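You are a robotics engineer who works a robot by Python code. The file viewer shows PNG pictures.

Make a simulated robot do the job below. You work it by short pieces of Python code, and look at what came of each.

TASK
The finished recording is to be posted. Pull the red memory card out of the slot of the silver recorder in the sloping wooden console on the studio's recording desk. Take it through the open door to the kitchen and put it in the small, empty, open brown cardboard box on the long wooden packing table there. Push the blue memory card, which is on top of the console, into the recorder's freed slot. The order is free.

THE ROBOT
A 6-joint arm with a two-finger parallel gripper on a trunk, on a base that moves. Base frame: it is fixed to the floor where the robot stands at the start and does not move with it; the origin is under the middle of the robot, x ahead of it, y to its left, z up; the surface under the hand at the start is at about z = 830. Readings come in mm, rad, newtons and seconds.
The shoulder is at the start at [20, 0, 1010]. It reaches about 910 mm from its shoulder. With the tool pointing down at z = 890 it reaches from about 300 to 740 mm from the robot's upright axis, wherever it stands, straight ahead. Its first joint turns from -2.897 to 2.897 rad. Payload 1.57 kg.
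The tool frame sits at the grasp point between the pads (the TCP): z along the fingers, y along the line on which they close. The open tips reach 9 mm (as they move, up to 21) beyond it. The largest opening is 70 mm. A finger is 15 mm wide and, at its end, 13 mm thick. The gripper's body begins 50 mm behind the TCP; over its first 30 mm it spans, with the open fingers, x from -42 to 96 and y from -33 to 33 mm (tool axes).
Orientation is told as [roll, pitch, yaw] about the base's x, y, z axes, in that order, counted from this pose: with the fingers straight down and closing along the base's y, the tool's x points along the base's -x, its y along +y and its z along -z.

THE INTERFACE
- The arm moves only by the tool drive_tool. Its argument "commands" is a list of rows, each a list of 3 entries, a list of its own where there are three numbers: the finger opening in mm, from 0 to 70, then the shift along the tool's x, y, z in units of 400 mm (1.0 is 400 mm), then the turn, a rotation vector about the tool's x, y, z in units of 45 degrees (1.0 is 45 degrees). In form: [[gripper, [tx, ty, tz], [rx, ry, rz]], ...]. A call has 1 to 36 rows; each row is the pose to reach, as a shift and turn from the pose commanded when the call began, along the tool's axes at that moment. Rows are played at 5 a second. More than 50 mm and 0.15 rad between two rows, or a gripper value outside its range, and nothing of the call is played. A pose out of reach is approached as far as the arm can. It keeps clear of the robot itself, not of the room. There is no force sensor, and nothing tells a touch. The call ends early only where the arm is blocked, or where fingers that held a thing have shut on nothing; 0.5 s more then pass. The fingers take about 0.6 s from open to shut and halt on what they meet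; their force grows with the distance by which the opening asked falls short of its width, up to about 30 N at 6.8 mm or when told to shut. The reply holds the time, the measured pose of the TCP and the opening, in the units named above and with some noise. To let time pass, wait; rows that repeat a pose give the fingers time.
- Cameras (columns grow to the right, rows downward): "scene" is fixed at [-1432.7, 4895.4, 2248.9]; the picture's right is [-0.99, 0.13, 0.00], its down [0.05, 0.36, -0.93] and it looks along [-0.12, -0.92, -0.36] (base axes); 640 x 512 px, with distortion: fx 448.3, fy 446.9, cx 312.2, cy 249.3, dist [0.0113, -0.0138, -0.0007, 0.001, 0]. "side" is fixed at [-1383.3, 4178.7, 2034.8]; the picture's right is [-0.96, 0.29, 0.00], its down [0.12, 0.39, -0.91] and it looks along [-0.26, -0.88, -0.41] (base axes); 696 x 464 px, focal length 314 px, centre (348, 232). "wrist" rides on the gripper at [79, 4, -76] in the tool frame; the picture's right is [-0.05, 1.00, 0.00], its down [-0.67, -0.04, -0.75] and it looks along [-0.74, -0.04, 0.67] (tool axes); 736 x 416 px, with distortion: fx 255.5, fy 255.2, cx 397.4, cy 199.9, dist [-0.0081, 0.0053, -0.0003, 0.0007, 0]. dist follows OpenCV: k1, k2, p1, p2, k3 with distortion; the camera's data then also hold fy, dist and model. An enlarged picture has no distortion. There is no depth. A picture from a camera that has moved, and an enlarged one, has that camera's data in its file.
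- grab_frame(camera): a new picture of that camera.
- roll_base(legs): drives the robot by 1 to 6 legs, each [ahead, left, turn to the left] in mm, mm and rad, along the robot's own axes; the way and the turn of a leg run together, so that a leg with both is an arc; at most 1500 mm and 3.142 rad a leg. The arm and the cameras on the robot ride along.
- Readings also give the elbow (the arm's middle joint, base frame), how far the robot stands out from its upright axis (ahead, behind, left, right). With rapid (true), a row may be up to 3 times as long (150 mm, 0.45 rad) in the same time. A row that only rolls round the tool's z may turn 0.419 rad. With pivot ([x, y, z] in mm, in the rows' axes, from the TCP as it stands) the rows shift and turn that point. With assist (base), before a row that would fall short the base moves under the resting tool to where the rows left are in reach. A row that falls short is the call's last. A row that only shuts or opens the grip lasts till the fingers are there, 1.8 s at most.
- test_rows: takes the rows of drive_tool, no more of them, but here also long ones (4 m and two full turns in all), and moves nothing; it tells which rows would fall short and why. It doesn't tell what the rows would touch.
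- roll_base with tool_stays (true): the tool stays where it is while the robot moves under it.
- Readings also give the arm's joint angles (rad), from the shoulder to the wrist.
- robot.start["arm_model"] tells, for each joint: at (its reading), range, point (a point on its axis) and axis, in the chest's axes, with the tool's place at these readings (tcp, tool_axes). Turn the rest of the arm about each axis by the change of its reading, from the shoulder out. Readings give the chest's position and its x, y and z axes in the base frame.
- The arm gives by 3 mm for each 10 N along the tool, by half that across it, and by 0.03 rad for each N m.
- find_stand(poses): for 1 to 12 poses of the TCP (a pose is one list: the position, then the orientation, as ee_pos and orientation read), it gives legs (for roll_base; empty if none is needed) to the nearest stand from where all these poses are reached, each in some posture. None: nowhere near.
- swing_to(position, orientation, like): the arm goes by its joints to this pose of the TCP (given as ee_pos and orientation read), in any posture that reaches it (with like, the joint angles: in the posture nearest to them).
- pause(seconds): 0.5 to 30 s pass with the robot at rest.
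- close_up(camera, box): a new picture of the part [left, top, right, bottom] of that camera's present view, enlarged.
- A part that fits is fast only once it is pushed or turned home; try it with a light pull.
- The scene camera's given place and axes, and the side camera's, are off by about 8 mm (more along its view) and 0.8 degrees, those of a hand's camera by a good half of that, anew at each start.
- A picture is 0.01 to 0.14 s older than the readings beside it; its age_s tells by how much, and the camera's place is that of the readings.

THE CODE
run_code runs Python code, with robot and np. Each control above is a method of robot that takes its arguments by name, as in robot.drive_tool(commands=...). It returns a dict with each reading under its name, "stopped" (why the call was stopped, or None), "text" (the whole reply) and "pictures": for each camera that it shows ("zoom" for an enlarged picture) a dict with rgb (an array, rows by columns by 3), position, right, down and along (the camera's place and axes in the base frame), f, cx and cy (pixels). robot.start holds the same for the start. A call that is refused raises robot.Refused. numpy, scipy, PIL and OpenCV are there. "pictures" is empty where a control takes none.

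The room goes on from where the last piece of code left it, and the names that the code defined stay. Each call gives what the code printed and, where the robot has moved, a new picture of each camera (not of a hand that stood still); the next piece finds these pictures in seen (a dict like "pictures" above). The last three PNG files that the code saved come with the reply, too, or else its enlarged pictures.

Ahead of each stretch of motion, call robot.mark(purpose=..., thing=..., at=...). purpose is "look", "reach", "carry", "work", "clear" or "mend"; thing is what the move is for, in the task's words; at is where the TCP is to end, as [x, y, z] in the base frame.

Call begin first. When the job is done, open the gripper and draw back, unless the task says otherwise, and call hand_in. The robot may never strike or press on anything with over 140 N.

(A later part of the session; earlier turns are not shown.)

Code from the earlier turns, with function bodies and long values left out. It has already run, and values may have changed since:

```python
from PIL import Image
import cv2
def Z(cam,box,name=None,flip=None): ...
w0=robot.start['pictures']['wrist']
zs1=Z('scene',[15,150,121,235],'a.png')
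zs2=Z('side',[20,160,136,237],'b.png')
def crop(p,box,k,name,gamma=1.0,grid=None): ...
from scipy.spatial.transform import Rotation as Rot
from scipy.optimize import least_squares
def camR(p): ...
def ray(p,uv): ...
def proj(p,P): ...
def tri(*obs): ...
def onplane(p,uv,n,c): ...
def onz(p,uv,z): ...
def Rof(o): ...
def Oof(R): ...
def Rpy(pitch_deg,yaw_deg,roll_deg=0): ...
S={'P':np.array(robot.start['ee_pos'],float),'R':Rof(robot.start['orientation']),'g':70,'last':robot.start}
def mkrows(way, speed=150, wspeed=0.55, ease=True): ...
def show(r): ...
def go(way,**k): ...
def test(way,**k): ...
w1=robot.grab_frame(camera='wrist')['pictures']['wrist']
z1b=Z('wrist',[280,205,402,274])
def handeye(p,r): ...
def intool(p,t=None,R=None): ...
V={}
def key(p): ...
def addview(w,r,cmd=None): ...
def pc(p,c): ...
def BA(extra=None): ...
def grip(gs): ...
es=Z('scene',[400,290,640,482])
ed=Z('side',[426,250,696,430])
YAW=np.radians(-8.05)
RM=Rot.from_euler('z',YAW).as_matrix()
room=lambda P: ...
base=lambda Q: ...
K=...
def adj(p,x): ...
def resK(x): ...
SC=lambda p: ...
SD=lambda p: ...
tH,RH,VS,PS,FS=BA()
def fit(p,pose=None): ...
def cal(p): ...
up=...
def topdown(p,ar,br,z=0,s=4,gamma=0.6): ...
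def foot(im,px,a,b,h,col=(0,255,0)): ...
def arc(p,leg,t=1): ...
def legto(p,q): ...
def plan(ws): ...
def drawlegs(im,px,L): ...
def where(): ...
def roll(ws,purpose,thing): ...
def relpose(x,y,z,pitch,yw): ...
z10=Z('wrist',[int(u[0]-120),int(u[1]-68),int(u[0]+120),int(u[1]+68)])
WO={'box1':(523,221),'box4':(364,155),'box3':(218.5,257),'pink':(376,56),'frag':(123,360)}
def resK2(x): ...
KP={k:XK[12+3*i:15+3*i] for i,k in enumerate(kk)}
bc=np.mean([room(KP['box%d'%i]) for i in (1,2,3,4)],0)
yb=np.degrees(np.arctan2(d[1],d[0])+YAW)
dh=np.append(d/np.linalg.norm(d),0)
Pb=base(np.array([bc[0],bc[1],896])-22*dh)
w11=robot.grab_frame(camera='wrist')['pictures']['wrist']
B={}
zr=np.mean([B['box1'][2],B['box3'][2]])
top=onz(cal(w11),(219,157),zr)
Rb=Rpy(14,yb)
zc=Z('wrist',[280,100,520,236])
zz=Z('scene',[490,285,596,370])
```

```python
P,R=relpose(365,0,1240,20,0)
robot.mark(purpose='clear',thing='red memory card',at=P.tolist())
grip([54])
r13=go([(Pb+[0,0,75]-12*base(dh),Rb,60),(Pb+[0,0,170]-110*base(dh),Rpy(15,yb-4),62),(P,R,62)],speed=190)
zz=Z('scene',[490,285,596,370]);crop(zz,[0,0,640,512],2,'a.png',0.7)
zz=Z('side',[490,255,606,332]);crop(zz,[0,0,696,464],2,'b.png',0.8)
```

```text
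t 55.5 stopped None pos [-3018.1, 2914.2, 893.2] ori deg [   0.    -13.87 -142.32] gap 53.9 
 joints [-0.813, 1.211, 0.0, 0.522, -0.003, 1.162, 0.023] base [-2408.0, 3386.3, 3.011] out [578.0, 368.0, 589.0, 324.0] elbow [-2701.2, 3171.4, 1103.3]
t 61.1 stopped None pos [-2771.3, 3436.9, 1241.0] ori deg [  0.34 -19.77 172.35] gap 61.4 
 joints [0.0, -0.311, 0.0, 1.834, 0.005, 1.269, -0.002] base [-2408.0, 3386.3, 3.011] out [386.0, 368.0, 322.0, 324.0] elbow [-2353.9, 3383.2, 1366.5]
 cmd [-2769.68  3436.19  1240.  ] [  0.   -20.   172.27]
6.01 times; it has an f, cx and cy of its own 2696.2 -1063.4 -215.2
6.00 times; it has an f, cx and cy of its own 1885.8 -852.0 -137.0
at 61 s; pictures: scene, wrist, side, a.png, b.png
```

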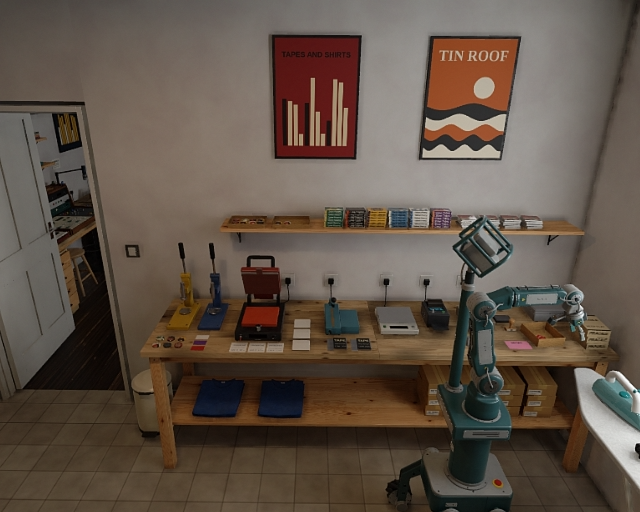

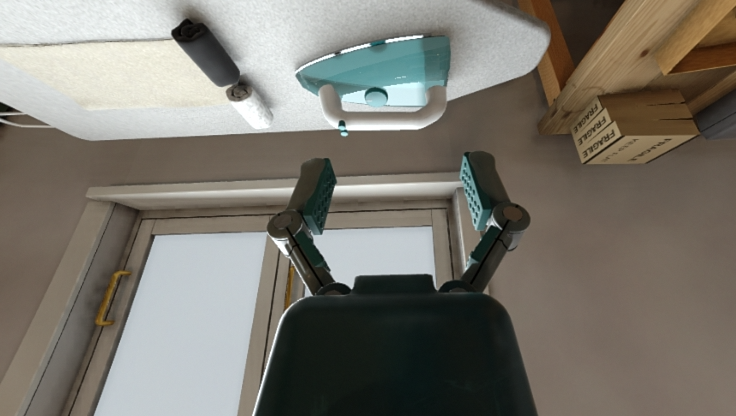

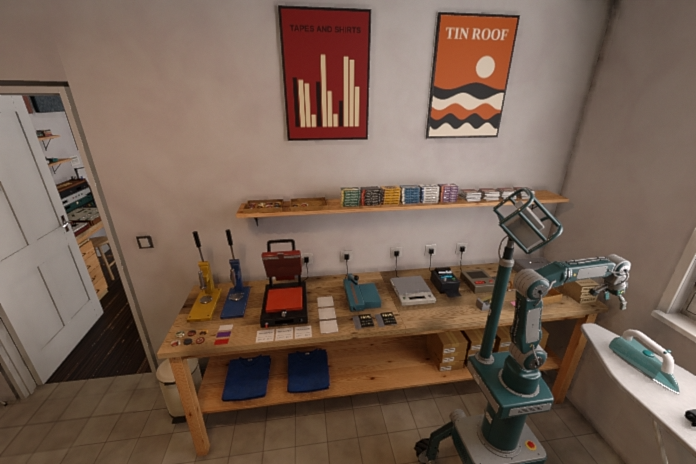

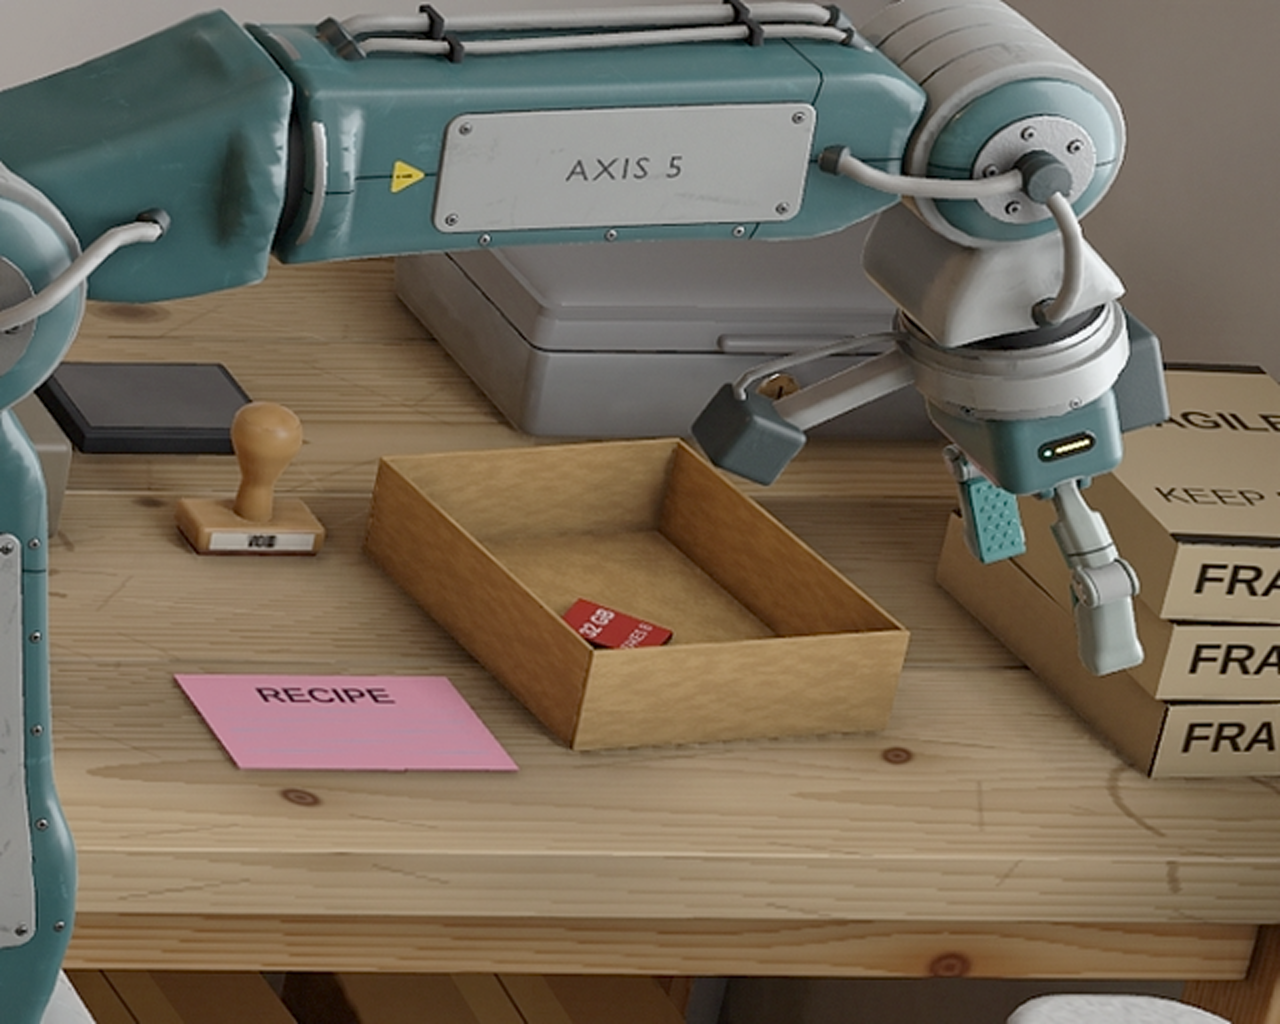

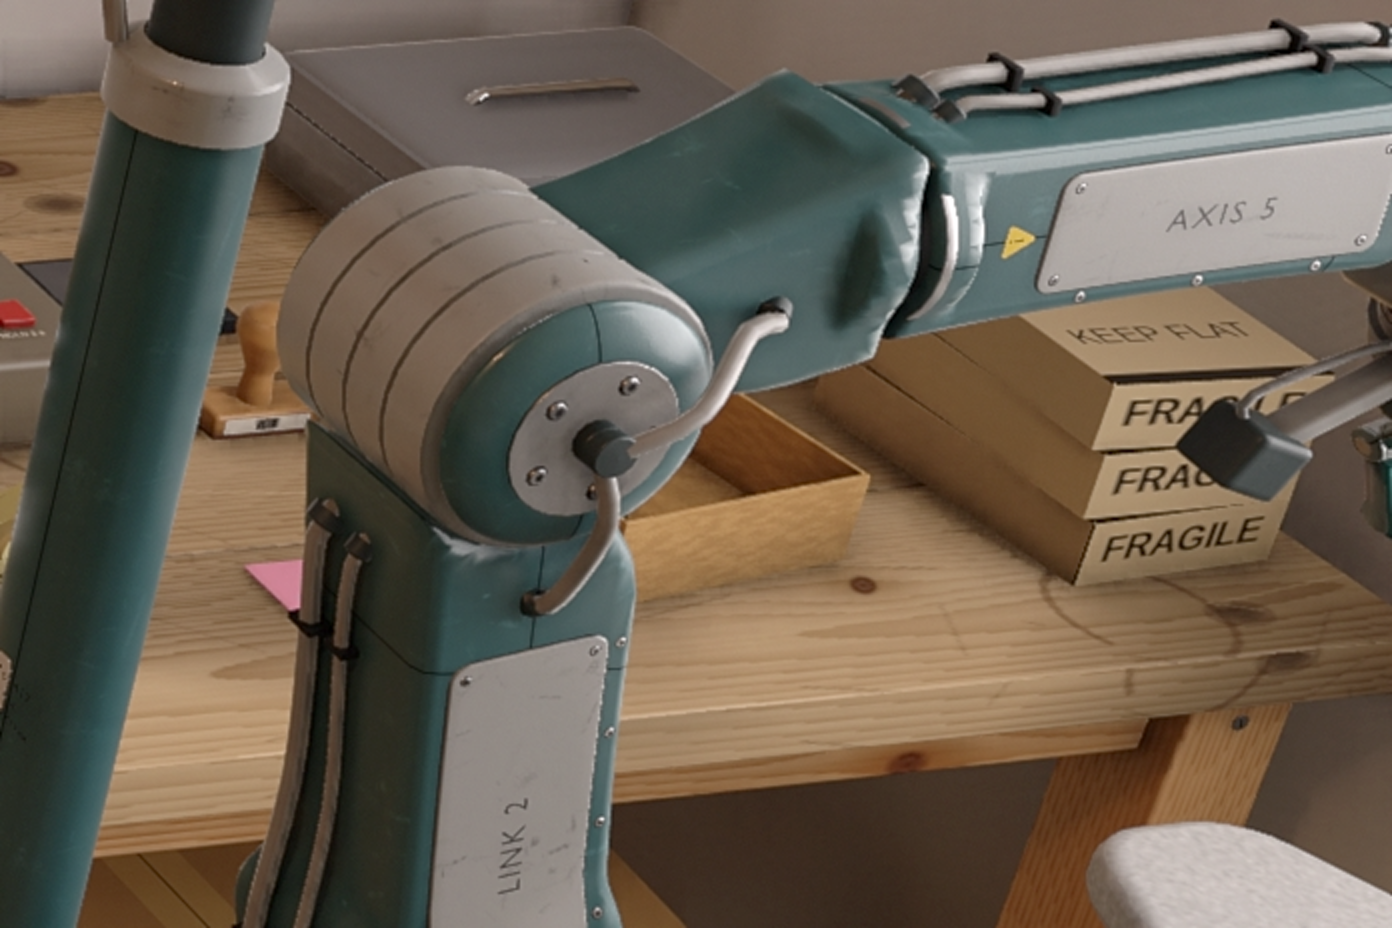

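```python
ws=[(-1900,3075,180),(-950,3150,180),(-328,2950,270)]
L=plan(ws);p=where();OB={'tableFL':(-1192,2633),'rack':(230,2529),'rack2':(230,2700),'bin':(-1034,2343)}
def clearance(L,OB):
    p=where();m={k:1e9 for k in OB}
    for l in L:
        for t in np.linspace(0,1,25):
            q=arc(p,l,t);c,s_=np.cos(q[2]),np.sin(q[2])
            for k,o in OB.items():
                d=np.array([[c,s_],[-s_,c]])@(np.array(o)-q[:2]);e=np.abs(d)-[372,338]
                m[k]=min(m[k],np.linalg.norm(np.maximum(e,0))+min(e.max(),0))
        p=arc(p,l)
    print({k:round(v) for k,v in m.items()});return min(m.values())
if clearance(L,OB)>90:
    r14=roll(ws,'reach','blue memory card')
    w14=robot.grab_frame(camera='wrist')['pictures']['wrist'];up(w14,'a.png')
```

```text
{'tableFL': 36, 'rack': 225, 'rack2': 220, 'bin': 177}
at 61 s; pictures: none, as the robot has not moved
```

```python
ws=[(-1850,3105,180),(-800,3200,180),(-328,3000,270)]
L=plan(ws)
if clearance(L,OB)>90:
    r14=roll(ws,'reach','blue memory card')
    w14=robot.grab_frame(camera='wrist')['pictures']['wrist'];up(w14,'a.png')
    im,px=topdown(cal(w14),(-1500,1000),(-700,3300),s=4,gamma=0.7)
    L=plan([(-328,1700,270),(-328,450,270),(-300,-60,360),(-60,-100,360)]);drawlegs(im,px,L)
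    for P in ((299,587),(366,341),(120,1010),(88,1886),(-750,1993),(-750,1880)): cv2.circle(im,px(*P),4,(255,0,255),-1)
    Image.fromarray(im).save('b.png')
```

```text
{'tableFL': 159, 'rack': 241, 'rack2': 220, 'bin': 293}
[[-1008.62   -84.32    -0.01]
 [-1050.     -95.       0.  ]
 [ -213.63   527.79     1.57]]
t 75.0 stopped None pos [50.5, 2713.2, 1240.0] ori deg [ -0.23 -19.88 -96.83] gap 61.4 
 joints [0.005, -0.311, 0.0, 1.834, 0.003, 1.271, -0.007] base [91.4, 3076.9, -1.692] out [385.0, 373.0, 332.0, 326.0] elbow [101.8, 3131.2, 1366.5]
room [-336.08 3058.27] -88.95206574617723 [95.5, 3075.2, 1009.2] [[-0.1219, -0.9925, -0.0004], [0.9925, -0.1219, -0.0026], [0.0026, -0.0007, 1.0]]
at 75 s; pictures: scene, wrist, side, a.png, b.png
```

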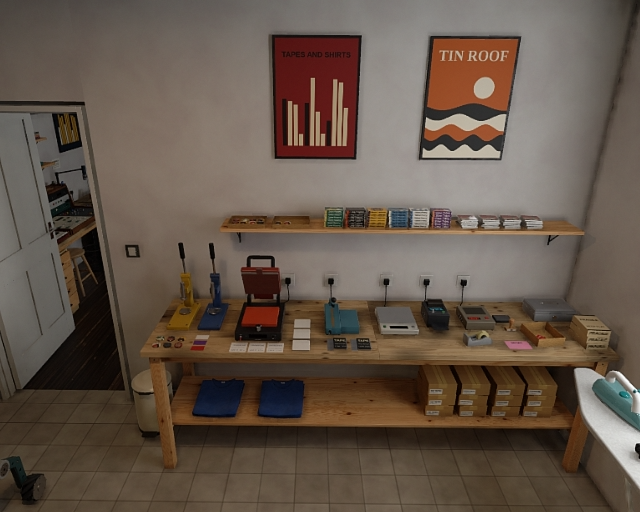

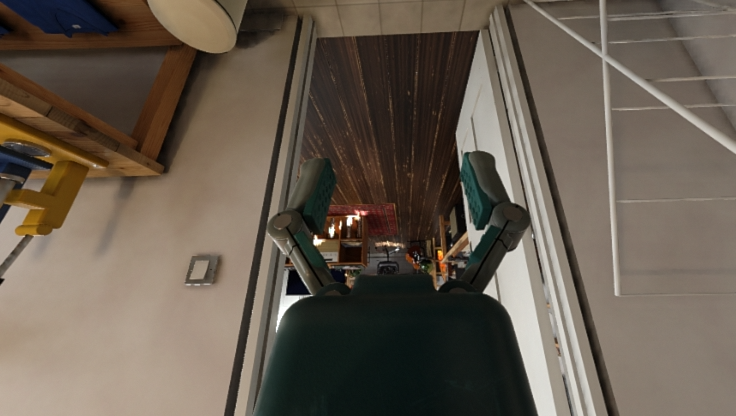

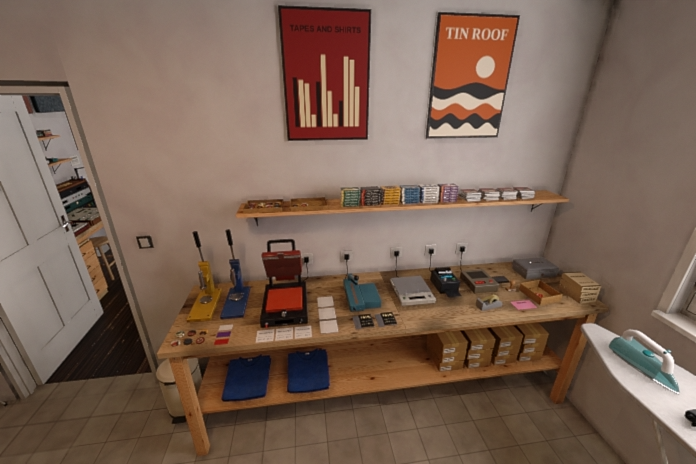

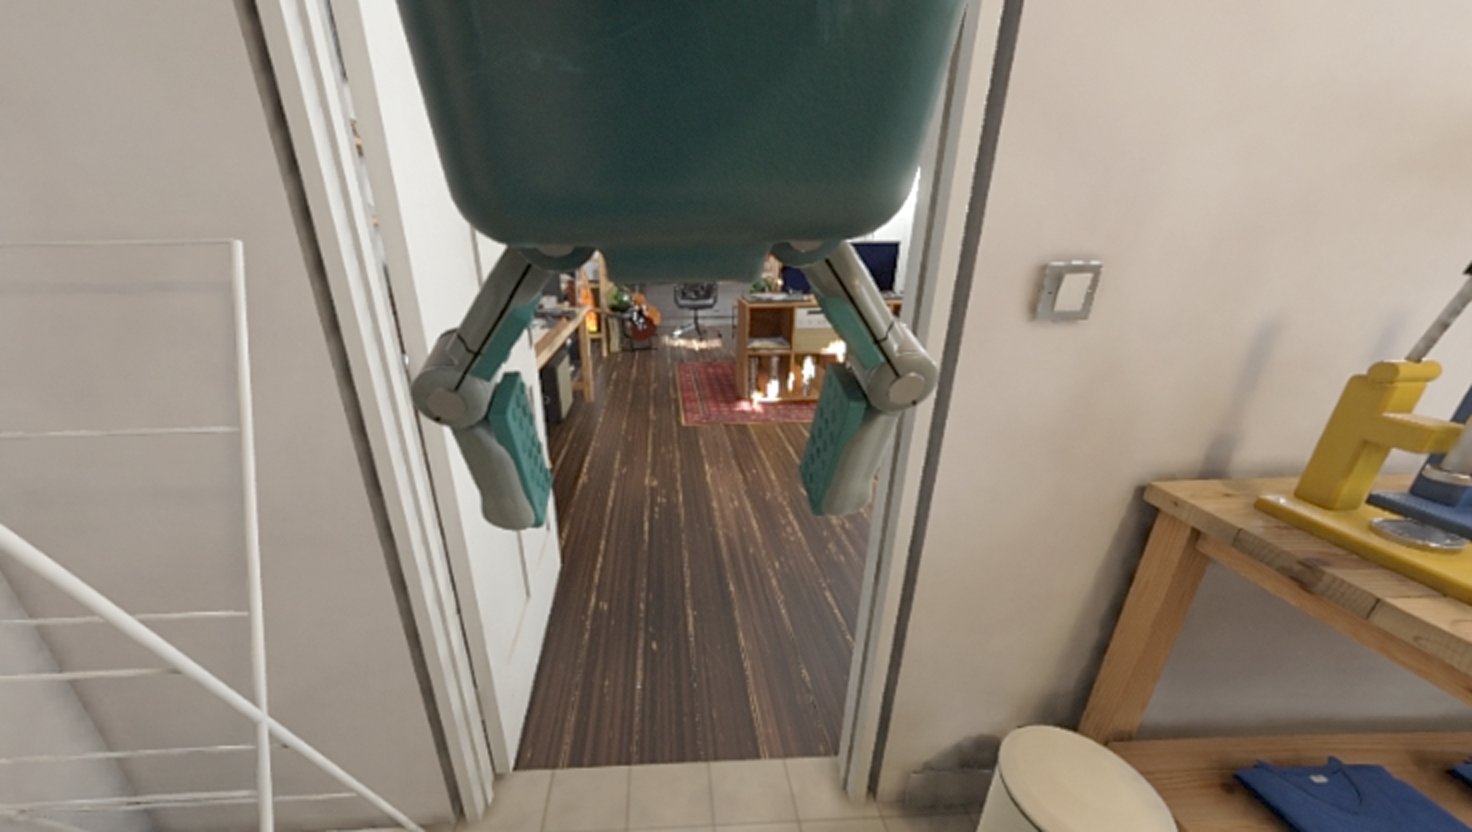

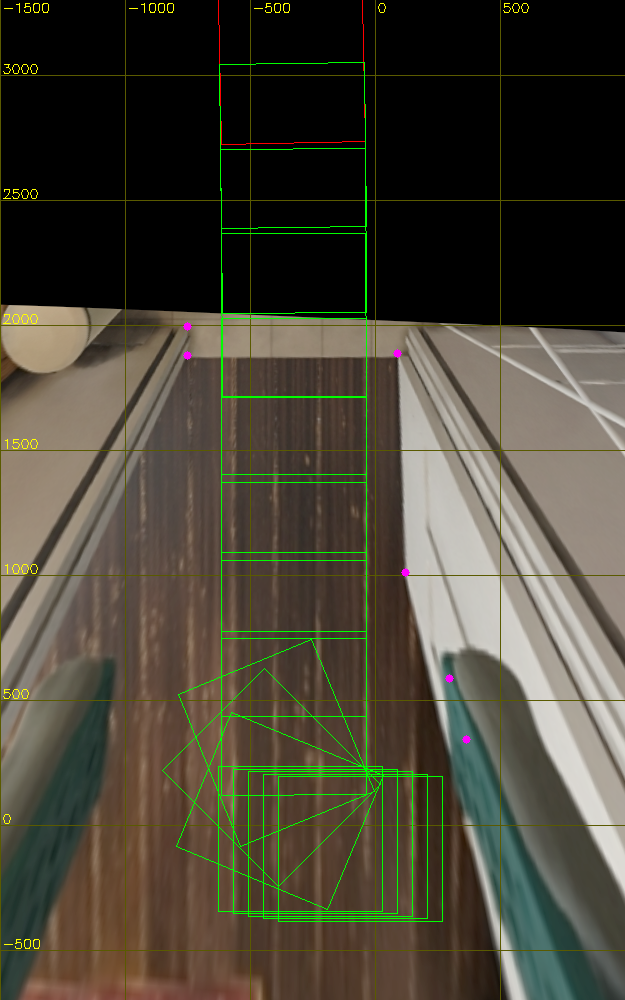

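```python
A_=RM[:,0];B_=RM[:,1]
for a in (645,650,655,660):
    q=[room(onplane(fit(z1b),uv,A_,a)) for uv in ((195.5,200),(371,195),(372,335.5),(195,310))];print(a,q,q[1][1]-q[0][1])
ws=[(-330,1750,270),(-330,550,270),(-220,20,360)]
L=plan(ws)
if clearance(L,{'jambR':(-750,1993),'leaf':(88,1886),'handle':(60,1070),'leafend':(120,1010),'drawer':(299,587),'stool':(361,343),'stool2':(300,20)})>70:
    r15=roll(ws,'reach','blue memory card')
    w15=robot.grab_frame(camera='wrist')['pictures']['wrist'];up(w15,'a.png')
    zz=Z('scene',[40,235,146,320]);crop(zz,[0,0,640,512],2,'b.png',0.5,50)
```

```text
645 [array([ 645.  , -232.35, 1107.59]), array([ 645.  , -201.53, 1107.68]), array([ 645.  , -201.58, 1131.5 ]), array([ 645.  , -232.38, 1126.36])] 30.817969852747495
650 [array([ 650.  , -234.27, 1107.75]), array([ 650.  , -202.87, 1107.84]), array([ 650.  , -202.92, 1132.11]), array([ 650.  , -234.3 , 1126.88])] 31.400381502814014
655 [array([ 655.  , -236.19, 1107.9 ]), array([ 655.  , -204.21, 1108.  ]), array([ 655.  , -204.26, 1132.72]), array([ 655.  , -236.22, 1127.39])] 31.98279315288059
660 [array([ 660.  , -238.11, 1108.06]), array([ 660.  , -205.54, 1108.16]), array([ 660.  , -205.6 , 1133.33]), array([ 660.  , -238.14, 1127.9 ])] 32.565204802947164
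{'jambR': 82, 'leaf': 77, 'handle': 52, 'leafend': 112, 'drawer': 272, 'stool': 208, 'stool2': 148}
at 75 s; pictures: none, as the robot has not moved
```

```python
ws=[(-332,1750,270),(-345,550,270),(-200,20,360)]
L=plan(ws)
if clearance(L,{'jambR':(-750,1993),'leaf':(88,1886),'leafend':(120,1010),'drawer':(299,587),'stool':(361,343),'stool2':(300,20)})>70:
    r15=roll(ws,'reach','blue memory card')
    w15=robot.grab_frame(camera='wrist')['pictures']['wrist'];crop(w15,[0,0,736,416],2,'a.png',0.7,50)
    zz=Z('scene',[40,235,146,320]);crop(zz,[0,0,640,512],2,'b.png',0.5,50)
```

```text
{'jambR': 79, 'leaf': 78, 'leafend': 118, 'drawer': 262, 'stool': 189, 'stool2': 128}
[[1308.27   -7.88   -0.02]
 [1200.    -13.      0.  ]
 [ 530.14 -302.38    1.57]]
t 91.1 stopped None pos [98.5, 19.5, 1240.5] ori deg [  0.06 -19.88  -9.45] gap 61.4 
 joints [-0.002, -0.311, 0.0, 1.834, 0.0, 1.271, 0.0] base [-267.0, 80.1, -0.161] out [385.0, 355.0, 329.0, 332.0] elbow [-317.3, 86.7, 1365.3]
room [-271.67   40.66] -1.4820250684240823 [-263.3, 78.3, 1008.2] [[0.9862, -0.1656, -0.0004], [0.1656, 0.9862, -0.0004], [0.0005, 0.0004, 1.0]]
6.01 times; it has an f, cx and cy of its own 2693.5 1636.7 85.6
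at 91 s; pictures: scene, wrist, side, a.png, b.png
```

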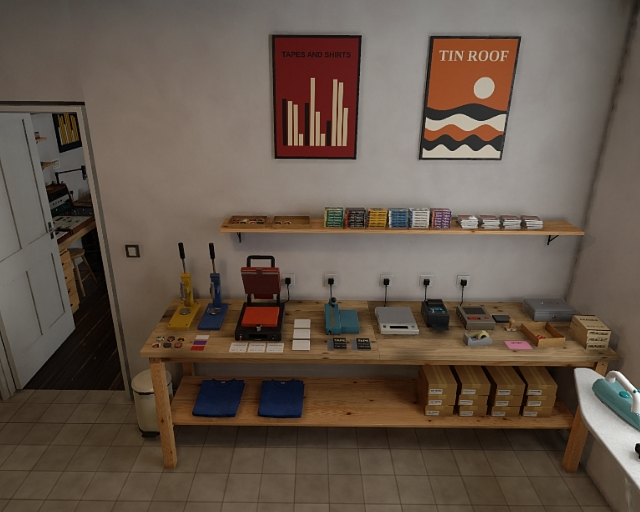

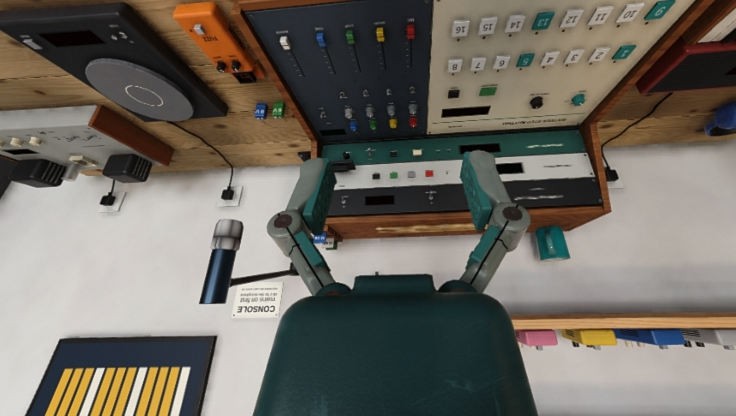

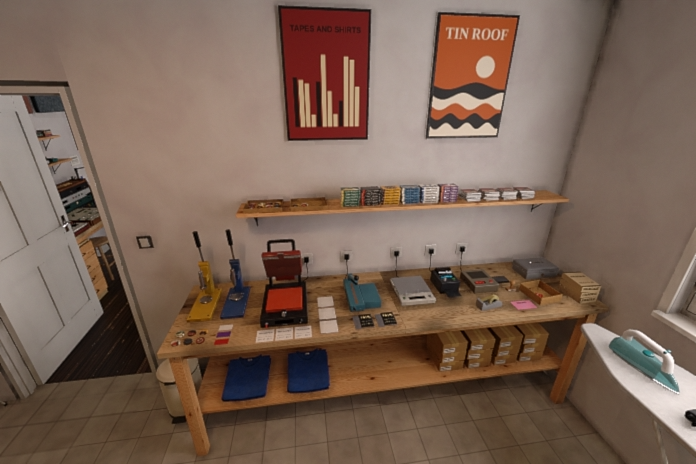

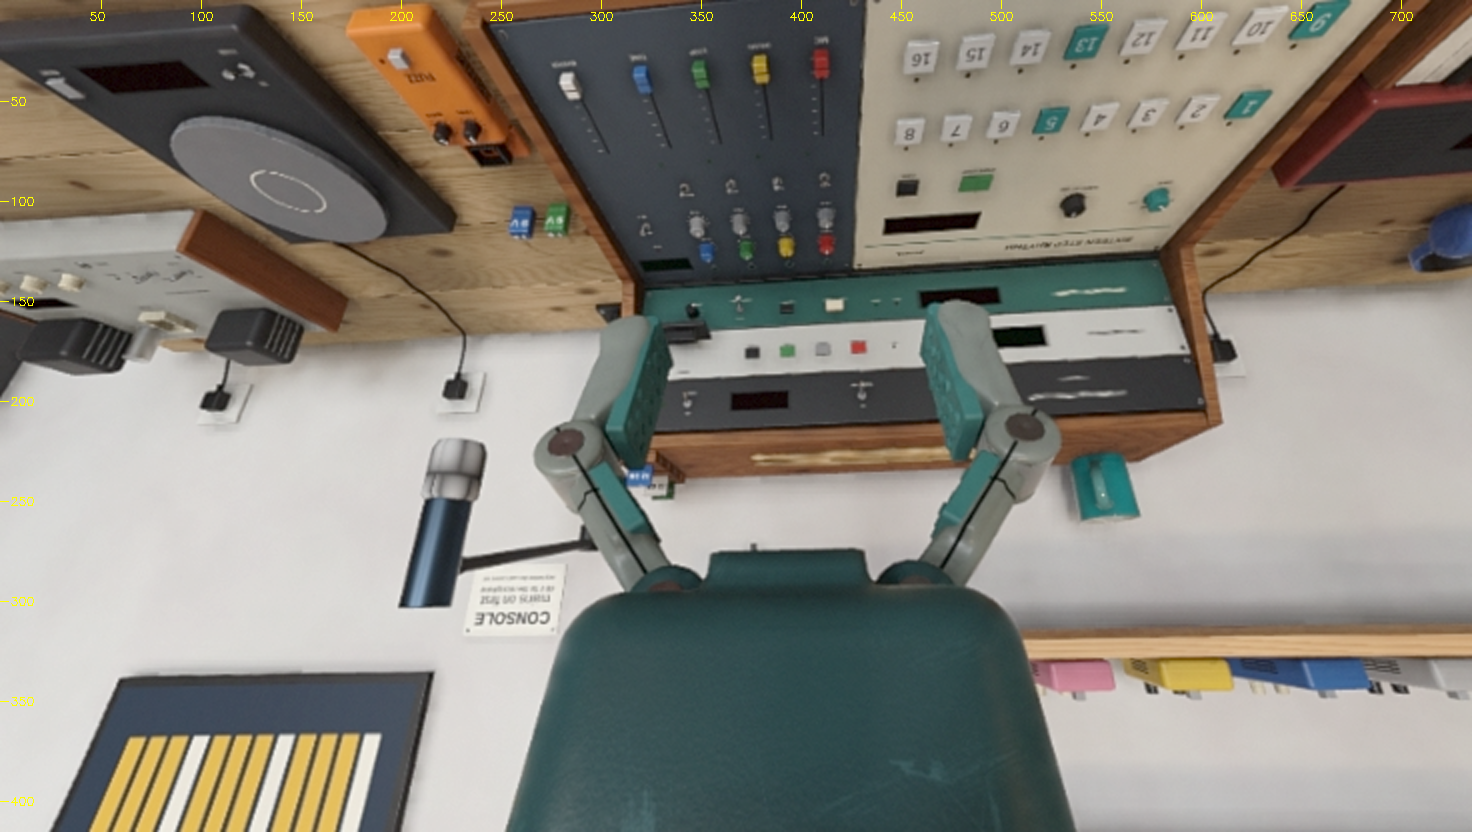

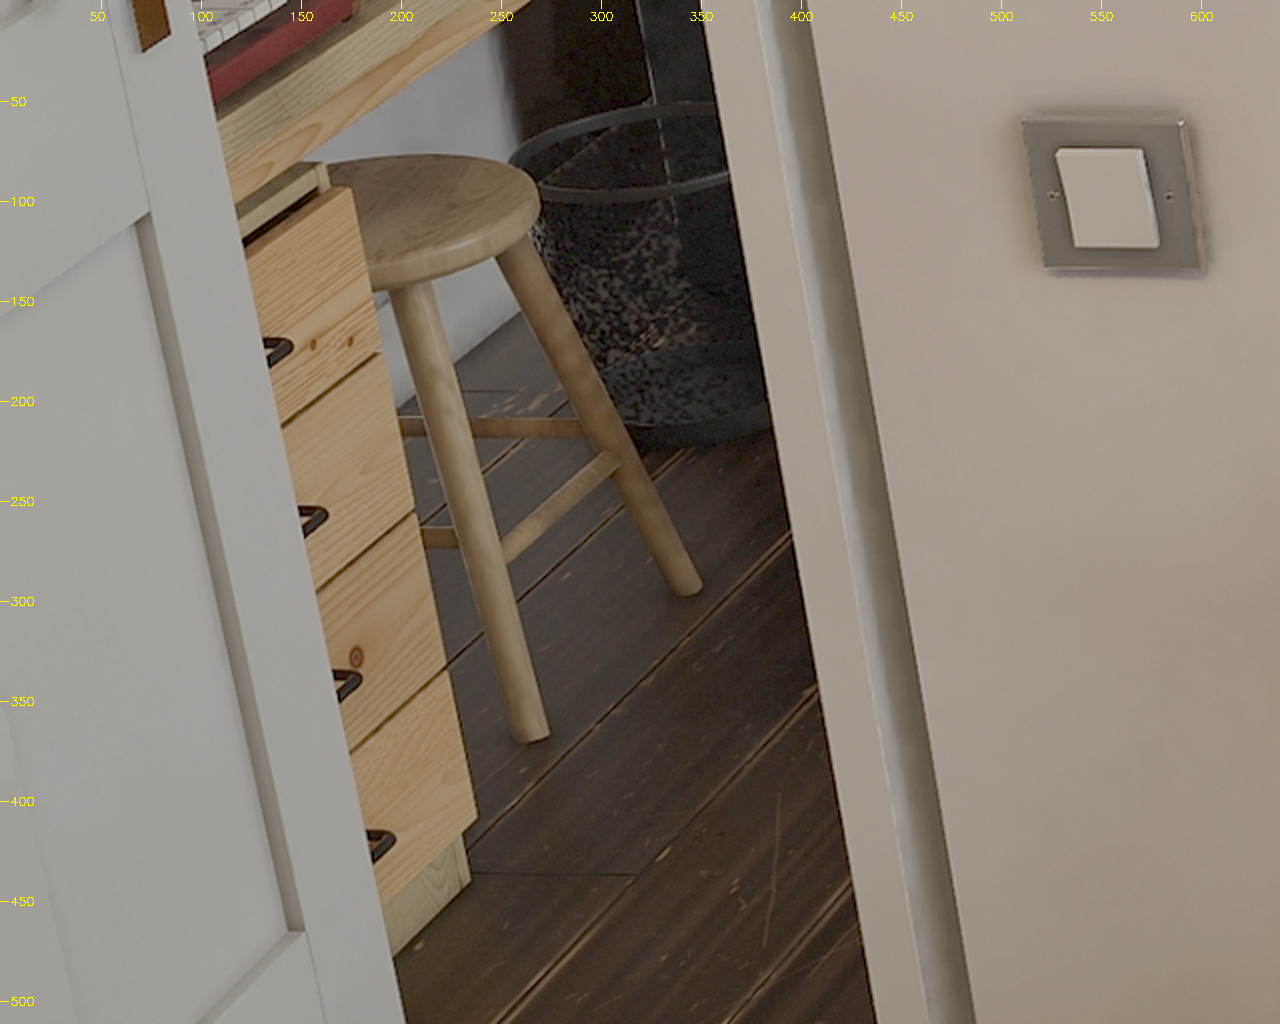

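```python
print('stool',room(onz(SC(zz),(342,296),0)),room(onz(SC(zz),(265,368),0)),'basket',room(onz(SC(zz),(375,216),0)))
print('mic bottom',room(tri((fit(w0),(122,125)),(cal(w15),(229,222)),(SC(zs1),(423,178)))[0]))
print('mic top',room(tri((cal(w15),(212,303)),(SC(zs1),(410,94)))[0]), [room(onplane(cal(w15),uv,A_,490)) for uv in ((243,228),(225,302),(231,282))])
print('pole',room(tri((fit(w0),(229,300)),(fit(w1),(279,301)))[0]))
print('blue',room(tri((fit(z1b),(372,335.5)),(SC(zs1),(279.5,189.5)),(SD(zs2),(363.5,99.5)))[0]))
print('knob',room(tri((fit(w0),(373,87)),(cal(w15),(353,125)))[0]))
AM=robot.start['arm_model']
def FK(q,all=False):
    P=np.array(AM['tcp']);R=np.array(AM['tool_axes']).T;pts=[np.array(p) for p in AM['point']]
    for j in range(6,-1,-1):
        if j==2: continue
        M=Rot.from_rotvec(np.array(AM['axis'][j])*(q[j]-AM['at'][j])).as_matrix();o=np.array(AM['point'][j])
        P=o+M@(P-o);R=M@R
        for i in range(j+1,7): pts[i]=o+M@(pts[i]-o)
    return (P,R,pts) if all else (P,R)
def IK(P,R,q0):
    f=lambda q:np.concatenate([FK(q)[0]-P,200*Rot.from_matrix(FK(q)[1].T@R).as_rotvec(),[q[2]]])
    s=least_squares(f,q0);return s.x,s.cost
for st in ((-70,30),(-100,30),(-50,60)):
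    q=np.array(r15['joint angles']);print(st)
    for Q in ((560,-225,1190),(675,-228,1130),(675,-228,1160),(570,-200,1150),(550,-170,1060),(560,-163,1000),(610,-163,995),(610,-163,968)):
        q,c=IK(np.array(Q)-[st[0],st[1],1008.5],Rpy(45,0),q);print('  ',Q,q,round(c,2),FK(q,True)[2][5]+[st[0],st[1],1008.5])
```

```text
stool [362.64  34.91   0.  ] [365.63 333.91   0.  ] basket [ 464.79 -337.75    0.  ]
mic bottom [ 491.32 -365.16 1126.05]
mic top [ 473.3  -342.35 1287.88] [array([ 490.  , -323.99, 1140.76]), array([ 490.  , -329.77, 1286.8 ]), array([ 490.  , -325.96, 1250.24])]
pole [ 790.11 -341.89 1209.49]
blue [ 677.48 -210.12 1135.21]
knob [ 565.9  -116.75  834.39]
(-70, 30)
   (560, -225, 1190) [ 0.49  0.41  0.    1.27  0.48  0.8  -0.71] 0.0 [ 424.91 -225.04 1325.17]
   (675, -228, 1130) [ 0.41  0.8  -0.    0.8   0.39  0.84 -0.56] 0.0 [ 539.91 -228.03 1265.17]
   (675, -228, 1160) [ 0.41  0.82 -0.    0.67  0.36  0.94 -0.52] 0.0 [ 539.91 -228.03 1295.17]
   (570, -200, 1150) [ 0.44  0.41 -0.    1.38  0.5   0.68 -0.73] 0.0 [ 434.91 -200.04 1285.17]
   (550, -170, 1060) [ 0.41  0.39 -0.    1.67  0.72  0.44 -0.96] 0.0 [ 414.91 -170.05 1195.17]
   (560, -163, 1000) [ 0.38  0.48  0.    1.72  0.95  0.33 -1.2 ] 0.0 [ 424.91 -163.06 1135.17]
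   (610, -163, 995) [ 0.35  0.6   0.    1.53  0.77  0.36 -0.99] 0.0 [ 474.91 -163.05 1130.17]
   (610, -163, 968) [ 0.35  0.64  0.    1.55  0.89  0.32 -1.12] 0.0 [ 474.91 -163.06 1103.17]
(-100, 30)
   (560, -225, 1190) [ 0.47  0.5   0.    1.13  0.44  0.83 -0.65] 0.0 [ 424.91 -225.04 1325.17]
   (675, -228, 1130) [ 0.39  0.99 -0.    0.45  0.33  0.99 -0.47] 0.0 [ 539.91 -228.03 1265.17]
   (675, -228, 1160) [ 0.39  1.07  0.    0.21  0.3   1.12 -0.42] 10.65 [ 535.07 -225.72 1291.88]
   (570, -200, 1150) [ 0.42  1.53 -0.   -0.83  0.29  1.7  -0.27] 0.0 [ 434.9  -200.02 1285.16]
   (550, -170, 1060) [ 0.38  1.8  -0.   -1.14  0.27  1.72 -0.24] 0.0 [ 414.9  -170.02 1195.16]
   (560, -163, 1000) [ 0.36  1.93  0.   -1.18  0.25  1.64 -0.25] 0.0 [ 424.9  -163.02 1135.16]
   (610, -163, 995) [ 0.33  1.85 -0.   -0.98  0.23  1.51 -0.26] 0.0 [ 474.9  -163.02 1130.16]
   (610, -163, 968) [ 0.33  1.91 -0.   -1.    0.23  1.48 -0.26] 0.0 [ 474.9  -163.02 1103.16]
(-50, 60)
   (560, -225, 1190) [ 0.56  0.4   0.    1.28  0.53  0.83 -0.79] 0.0 [ 424.91 -225.04 1325.17]
   (675, -228, 1130) [ 0.47  0.77 -0.    0.84  0.44  0.85 -0.64] 0.0 [ 539.91 -228.04 1265.17]
   (675, -228, 1160) [ 0.47  0.79  0.    0.73  0.41  0.94 -0.59] 0.0 [ 539.91 -228.03 1295.17]
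   (570, -200, 1150) [ 0.51  0.4   0.    1.4   0.56  0.71 -0.82] 0.0 [ 434.91 -200.04 1285.17]
   (550, -170, 1060) [ 0.48  0.38 -0.    1.69  0.79  0.47 -1.08] 0.0 [ 414.91 -170.06 1195.17]
   (560, -163, 1000) [ 0.45  0.47 -0.    1.74  1.01  0.37 -1.31] 0.0 [ 424.91 -163.07 1135.17]
   (610, -163, 995) [ 0.41  0.58  0.    1.56  0.86  0.39 -1.12] 0.0 [ 474.91 -163.06 1130.17]
   (610, -163, 968) [ 0.41  0.62 -0.    1.58  0.98  0.35 -1.25] 0.0 [ 474.91 -163.06 1103.17]
at 91 s; pictures: none, as the robot has not moved
```

```python
r16=roll([(-55,30,0)],'reach','blue memory card')
R45=Rpy(45,np.degrees(YAW))
way=[(base([500,-170,1215]),Rpy(38,np.degrees(YAW)),58),(base([632,-225,1168]),R45,54)]
t=test(way+[(base([675,-228,1130]),R45,54),(base([675,-228,1165]),R45,54)])
if 'every row' in t['text'] and not r16['stopped']:
    robot.mark(purpose='reach',thing='blue memory card',at=base([675,-228,1130]).tolist())
    r17=go(way)
    w17=robot.grab_frame(camera='wrist')['pictures']['wrist']
    u=proj(cal(w17),base([679,-228,1122]));print(u)
    z17=Z('wrist',[int(u[0]-61),int(u[1]-34),int(u[0]+61),int(u[1]+35)]);crop(z17,[0,0,736,416],2,'a.png',0.7,50)
    z17b=Z('wrist',[int(u[0]-150),int(u[1]-75),int(u[0]+150),int(u[1]+95)]);crop(z17b,[0,0,736,416],2,'b.png',0.7,50)
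    zz=Z('scene',[15,140,121,225]);crop(zz,[0,0,640,512],2,'c.png',0.55,50)
```

```text
[[216.8   -7.85   0.03]]
t 92.8 stopped None pos [312.5, -12.4, 1240.1] ori deg [  0.06 -19.88  -8.25] gap 61.4 
 joints [-0.002, -0.311, 0.0, 1.834, 0.0, 1.271, 0.0] base [-55.3, 41.1, -0.144] out [385.0, 362.0, 329.0, 335.0] elbow [-103.6, 44.9, 1367.2]
room [-56.69  31.67] -0.18867834217040608 [-51.7, 39.3, 1009.4] [[0.9897, -0.1433, -0.0005], [0.1433, 0.9897, -0.0007], [0.0006, 0.0007, 1.0]]
21 every row is in reach
t 97.4 stopped None pos [594.4, -311.9, 1168.1] ori deg [ -0.06 -44.98  -7.91] gap 55.2 
 joints [0.445, 0.579, 0.0, 1.061, 0.436, 0.815, -0.637] base [-55.1, 40.9, -0.144] out [705.0, 362.0, 329.0, 335.0] elbow [161.8, -93.2, 1288.5]
 cmd [ 594.26 -311.29 1168.  ] [ -0.   -45.    -8.05]
[390.72 109.35]
6.01 times; it has an f, cx and cy of its own 1535.2 412.8 752.4
2.44 times; it has an f, cx and cy of its own 622.4 386.5 405.8
6.01 times; it has an f, cx and cy of its own 2693.5 1786.3 657.2
at 97 s; pictures: scene, wrist, side, a.png, b.png, c.png
```

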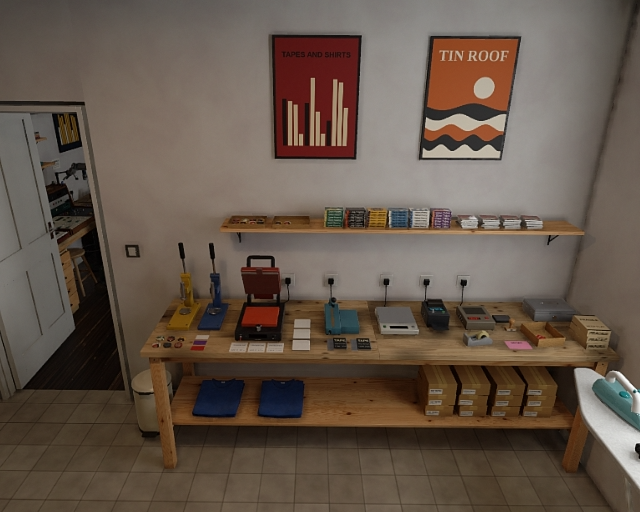

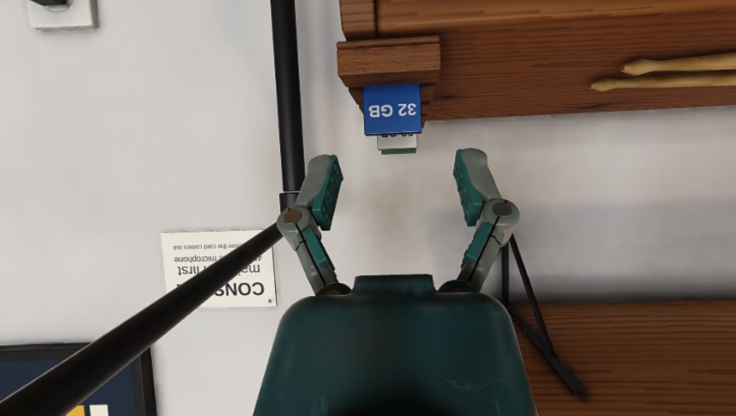

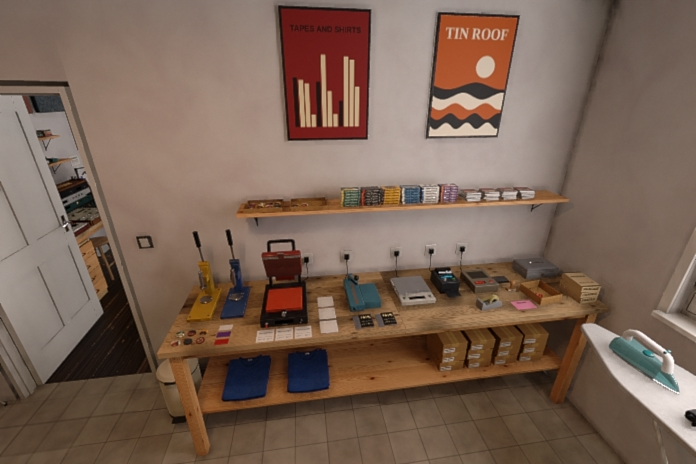

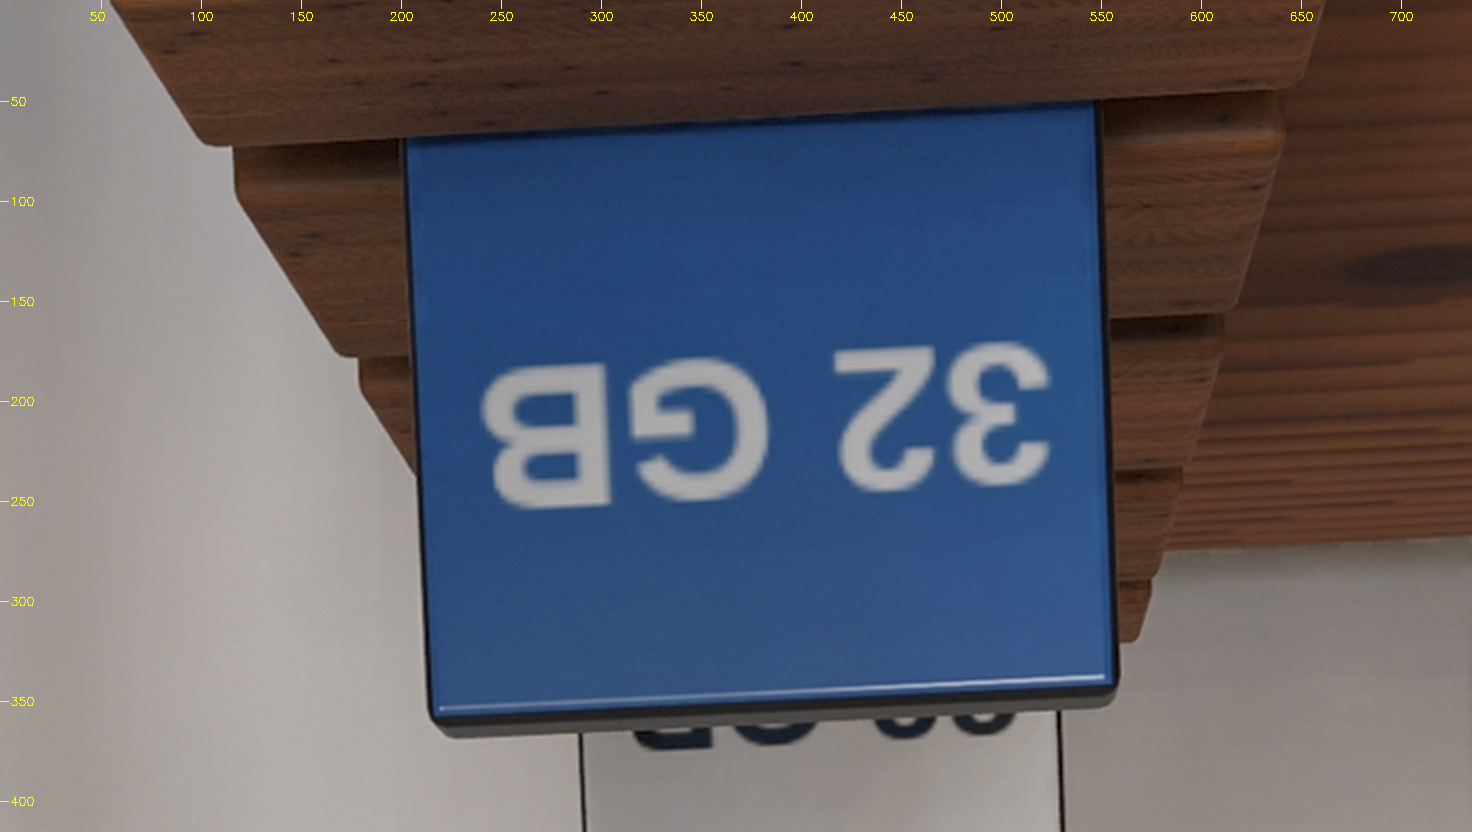

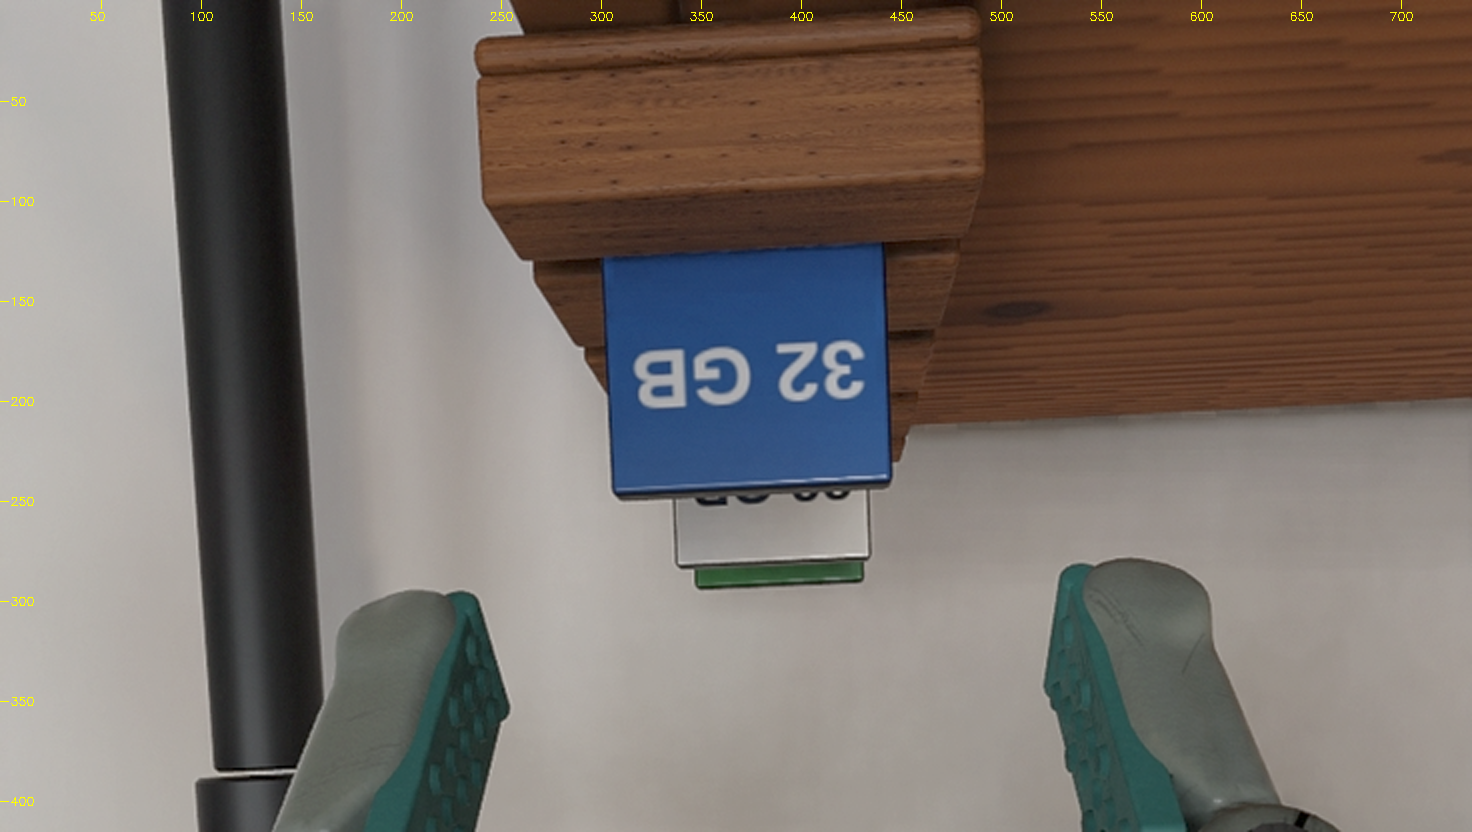

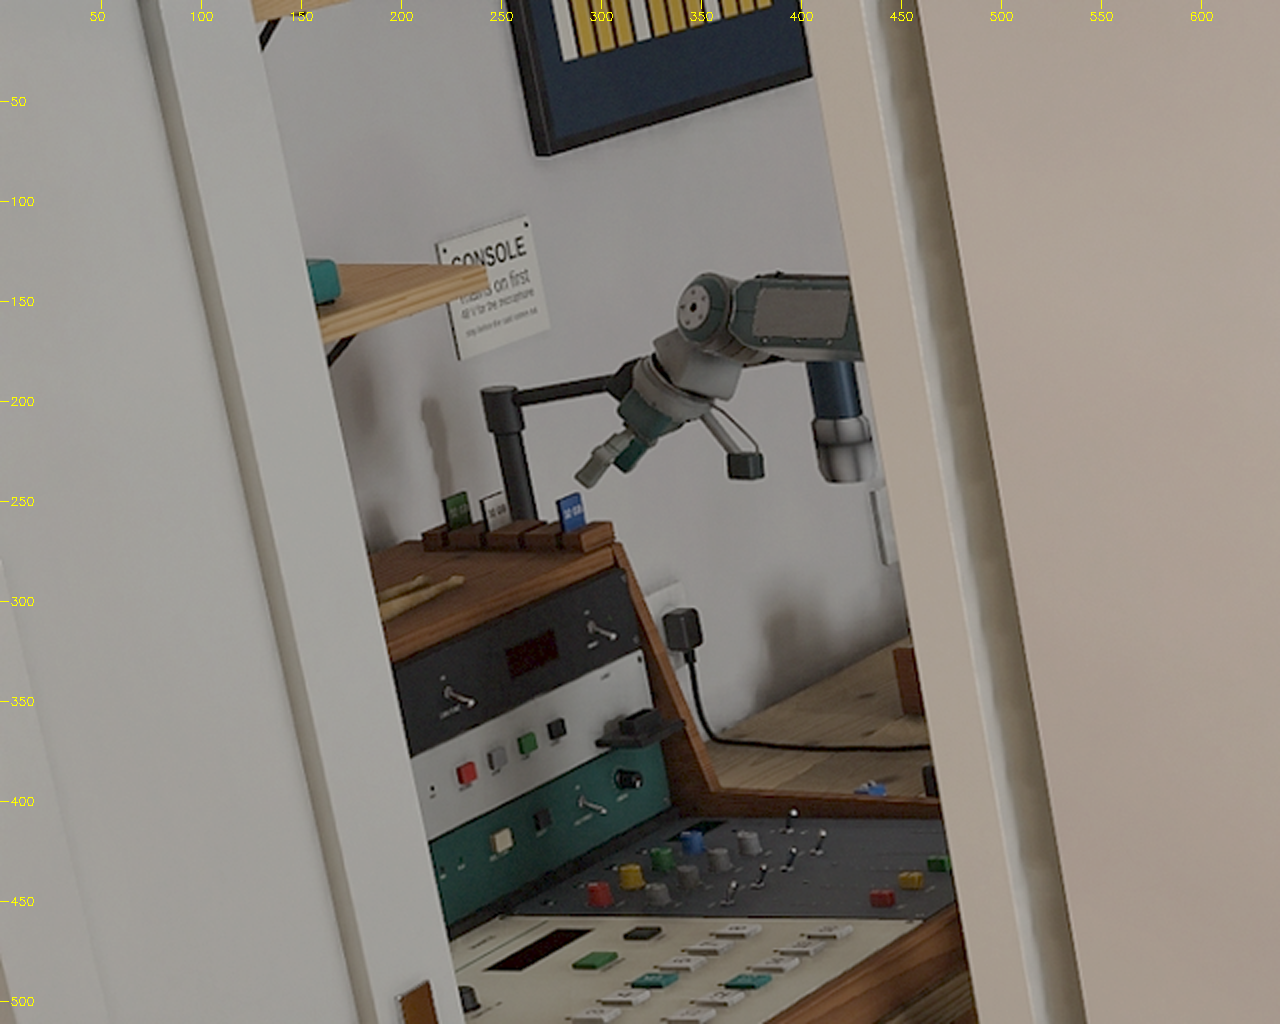

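```python
addview(w17,r17);VS[key(w17)]=V[key(w17)]
def pairdepth(p,u1,u2,W):
    f=lambda a:np.linalg.norm(onplane(p,u1,A_,a[0])-onplane(p,u2,A_,a[0]))-W
    a=least_squares(f,[650.]).x[0];return room(onplane(p,u1,A_,a)),room(onplane(p,u2,A_,a))
print(pairdepth(fit(z17),(216.5,357.5),(556,341.5),34.85))
print(pairdepth(fit(z17),(202.3,68),(546,49.5),34.85))
for u1,u2 in (((556,341.5),(372,335.5)),((304.5,251),(242.5,283.5)),((301.5,180.5),(241.5,246)),((416.5,175.5),(302,245))): 
    P,e=tri((fit(z17),u1),(fit(z1b),u2));print(room(P),e)
print(room(V[key(w17)][0]),room(S['P']))
```

```text
view [array([ 593.07, -310.3 , 1169.62]), array([ 594.4, -311.9, 1168.1])] [ -0.21 -45.1   -7.8 ] [ -0.06 -44.98  -7.91]
(array([ 677.39, -245.21, 1136.17]), array([ 677.39, -210.36, 1136.15]))
(array([ 677.34, -245.28, 1107.17]), array([ 677.34, -210.43, 1107.17]))
[ 678.6  -210.43 1135.75] [0.2, 0.2]
[ 679.45 -236.04 1125.2 ] [0.2, 0.2]
[ 679.36 -236.12 1118.03] [0.3, 0.3]
[ 679.27 -224.18 1118.16] [0.3, 0.3]
[ 631.45 -224.89 1168.86] [ 632. -225. 1168.]
at 97 s; pictures: none, as the robot has not moved
```

```python
Pgb=base([675.3,-227.9,1131.5])
robot.mark(purpose='reach',thing='blue memory card',at=Pgb.tolist())
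r18=go([(Pgb,R45,48)],speed=65)
w18=robot.grab_frame(camera='wrist')['pictures']['wrist']
z18=Z('wrist',[290,100,510,224]);crop(z18,[0,0,736,416],2,'a.png',0.7,50)
```

```text
t 99.6 stopped None pos [638.3, -320.4, 1131.9] ori deg [  0.17 -44.86  -8.02] gap 48.1 
 joints [0.419, 0.731, 0.0, 0.902, 0.412, 0.812, -0.6] base [-55.1, 40.9, -0.144] out [750.0, 362.0, 329.0, 335.0] elbow [194.5, -107.2, 1253.4]
 cmd [ 636.73 -320.22 1131.5 ] [ -0.   -45.    -8.05]
3.34 times; it has an f, cx and cy of its own 853.1 359.6 334.9
at 100 s; pictures: scene, wrist, side, a.png
```

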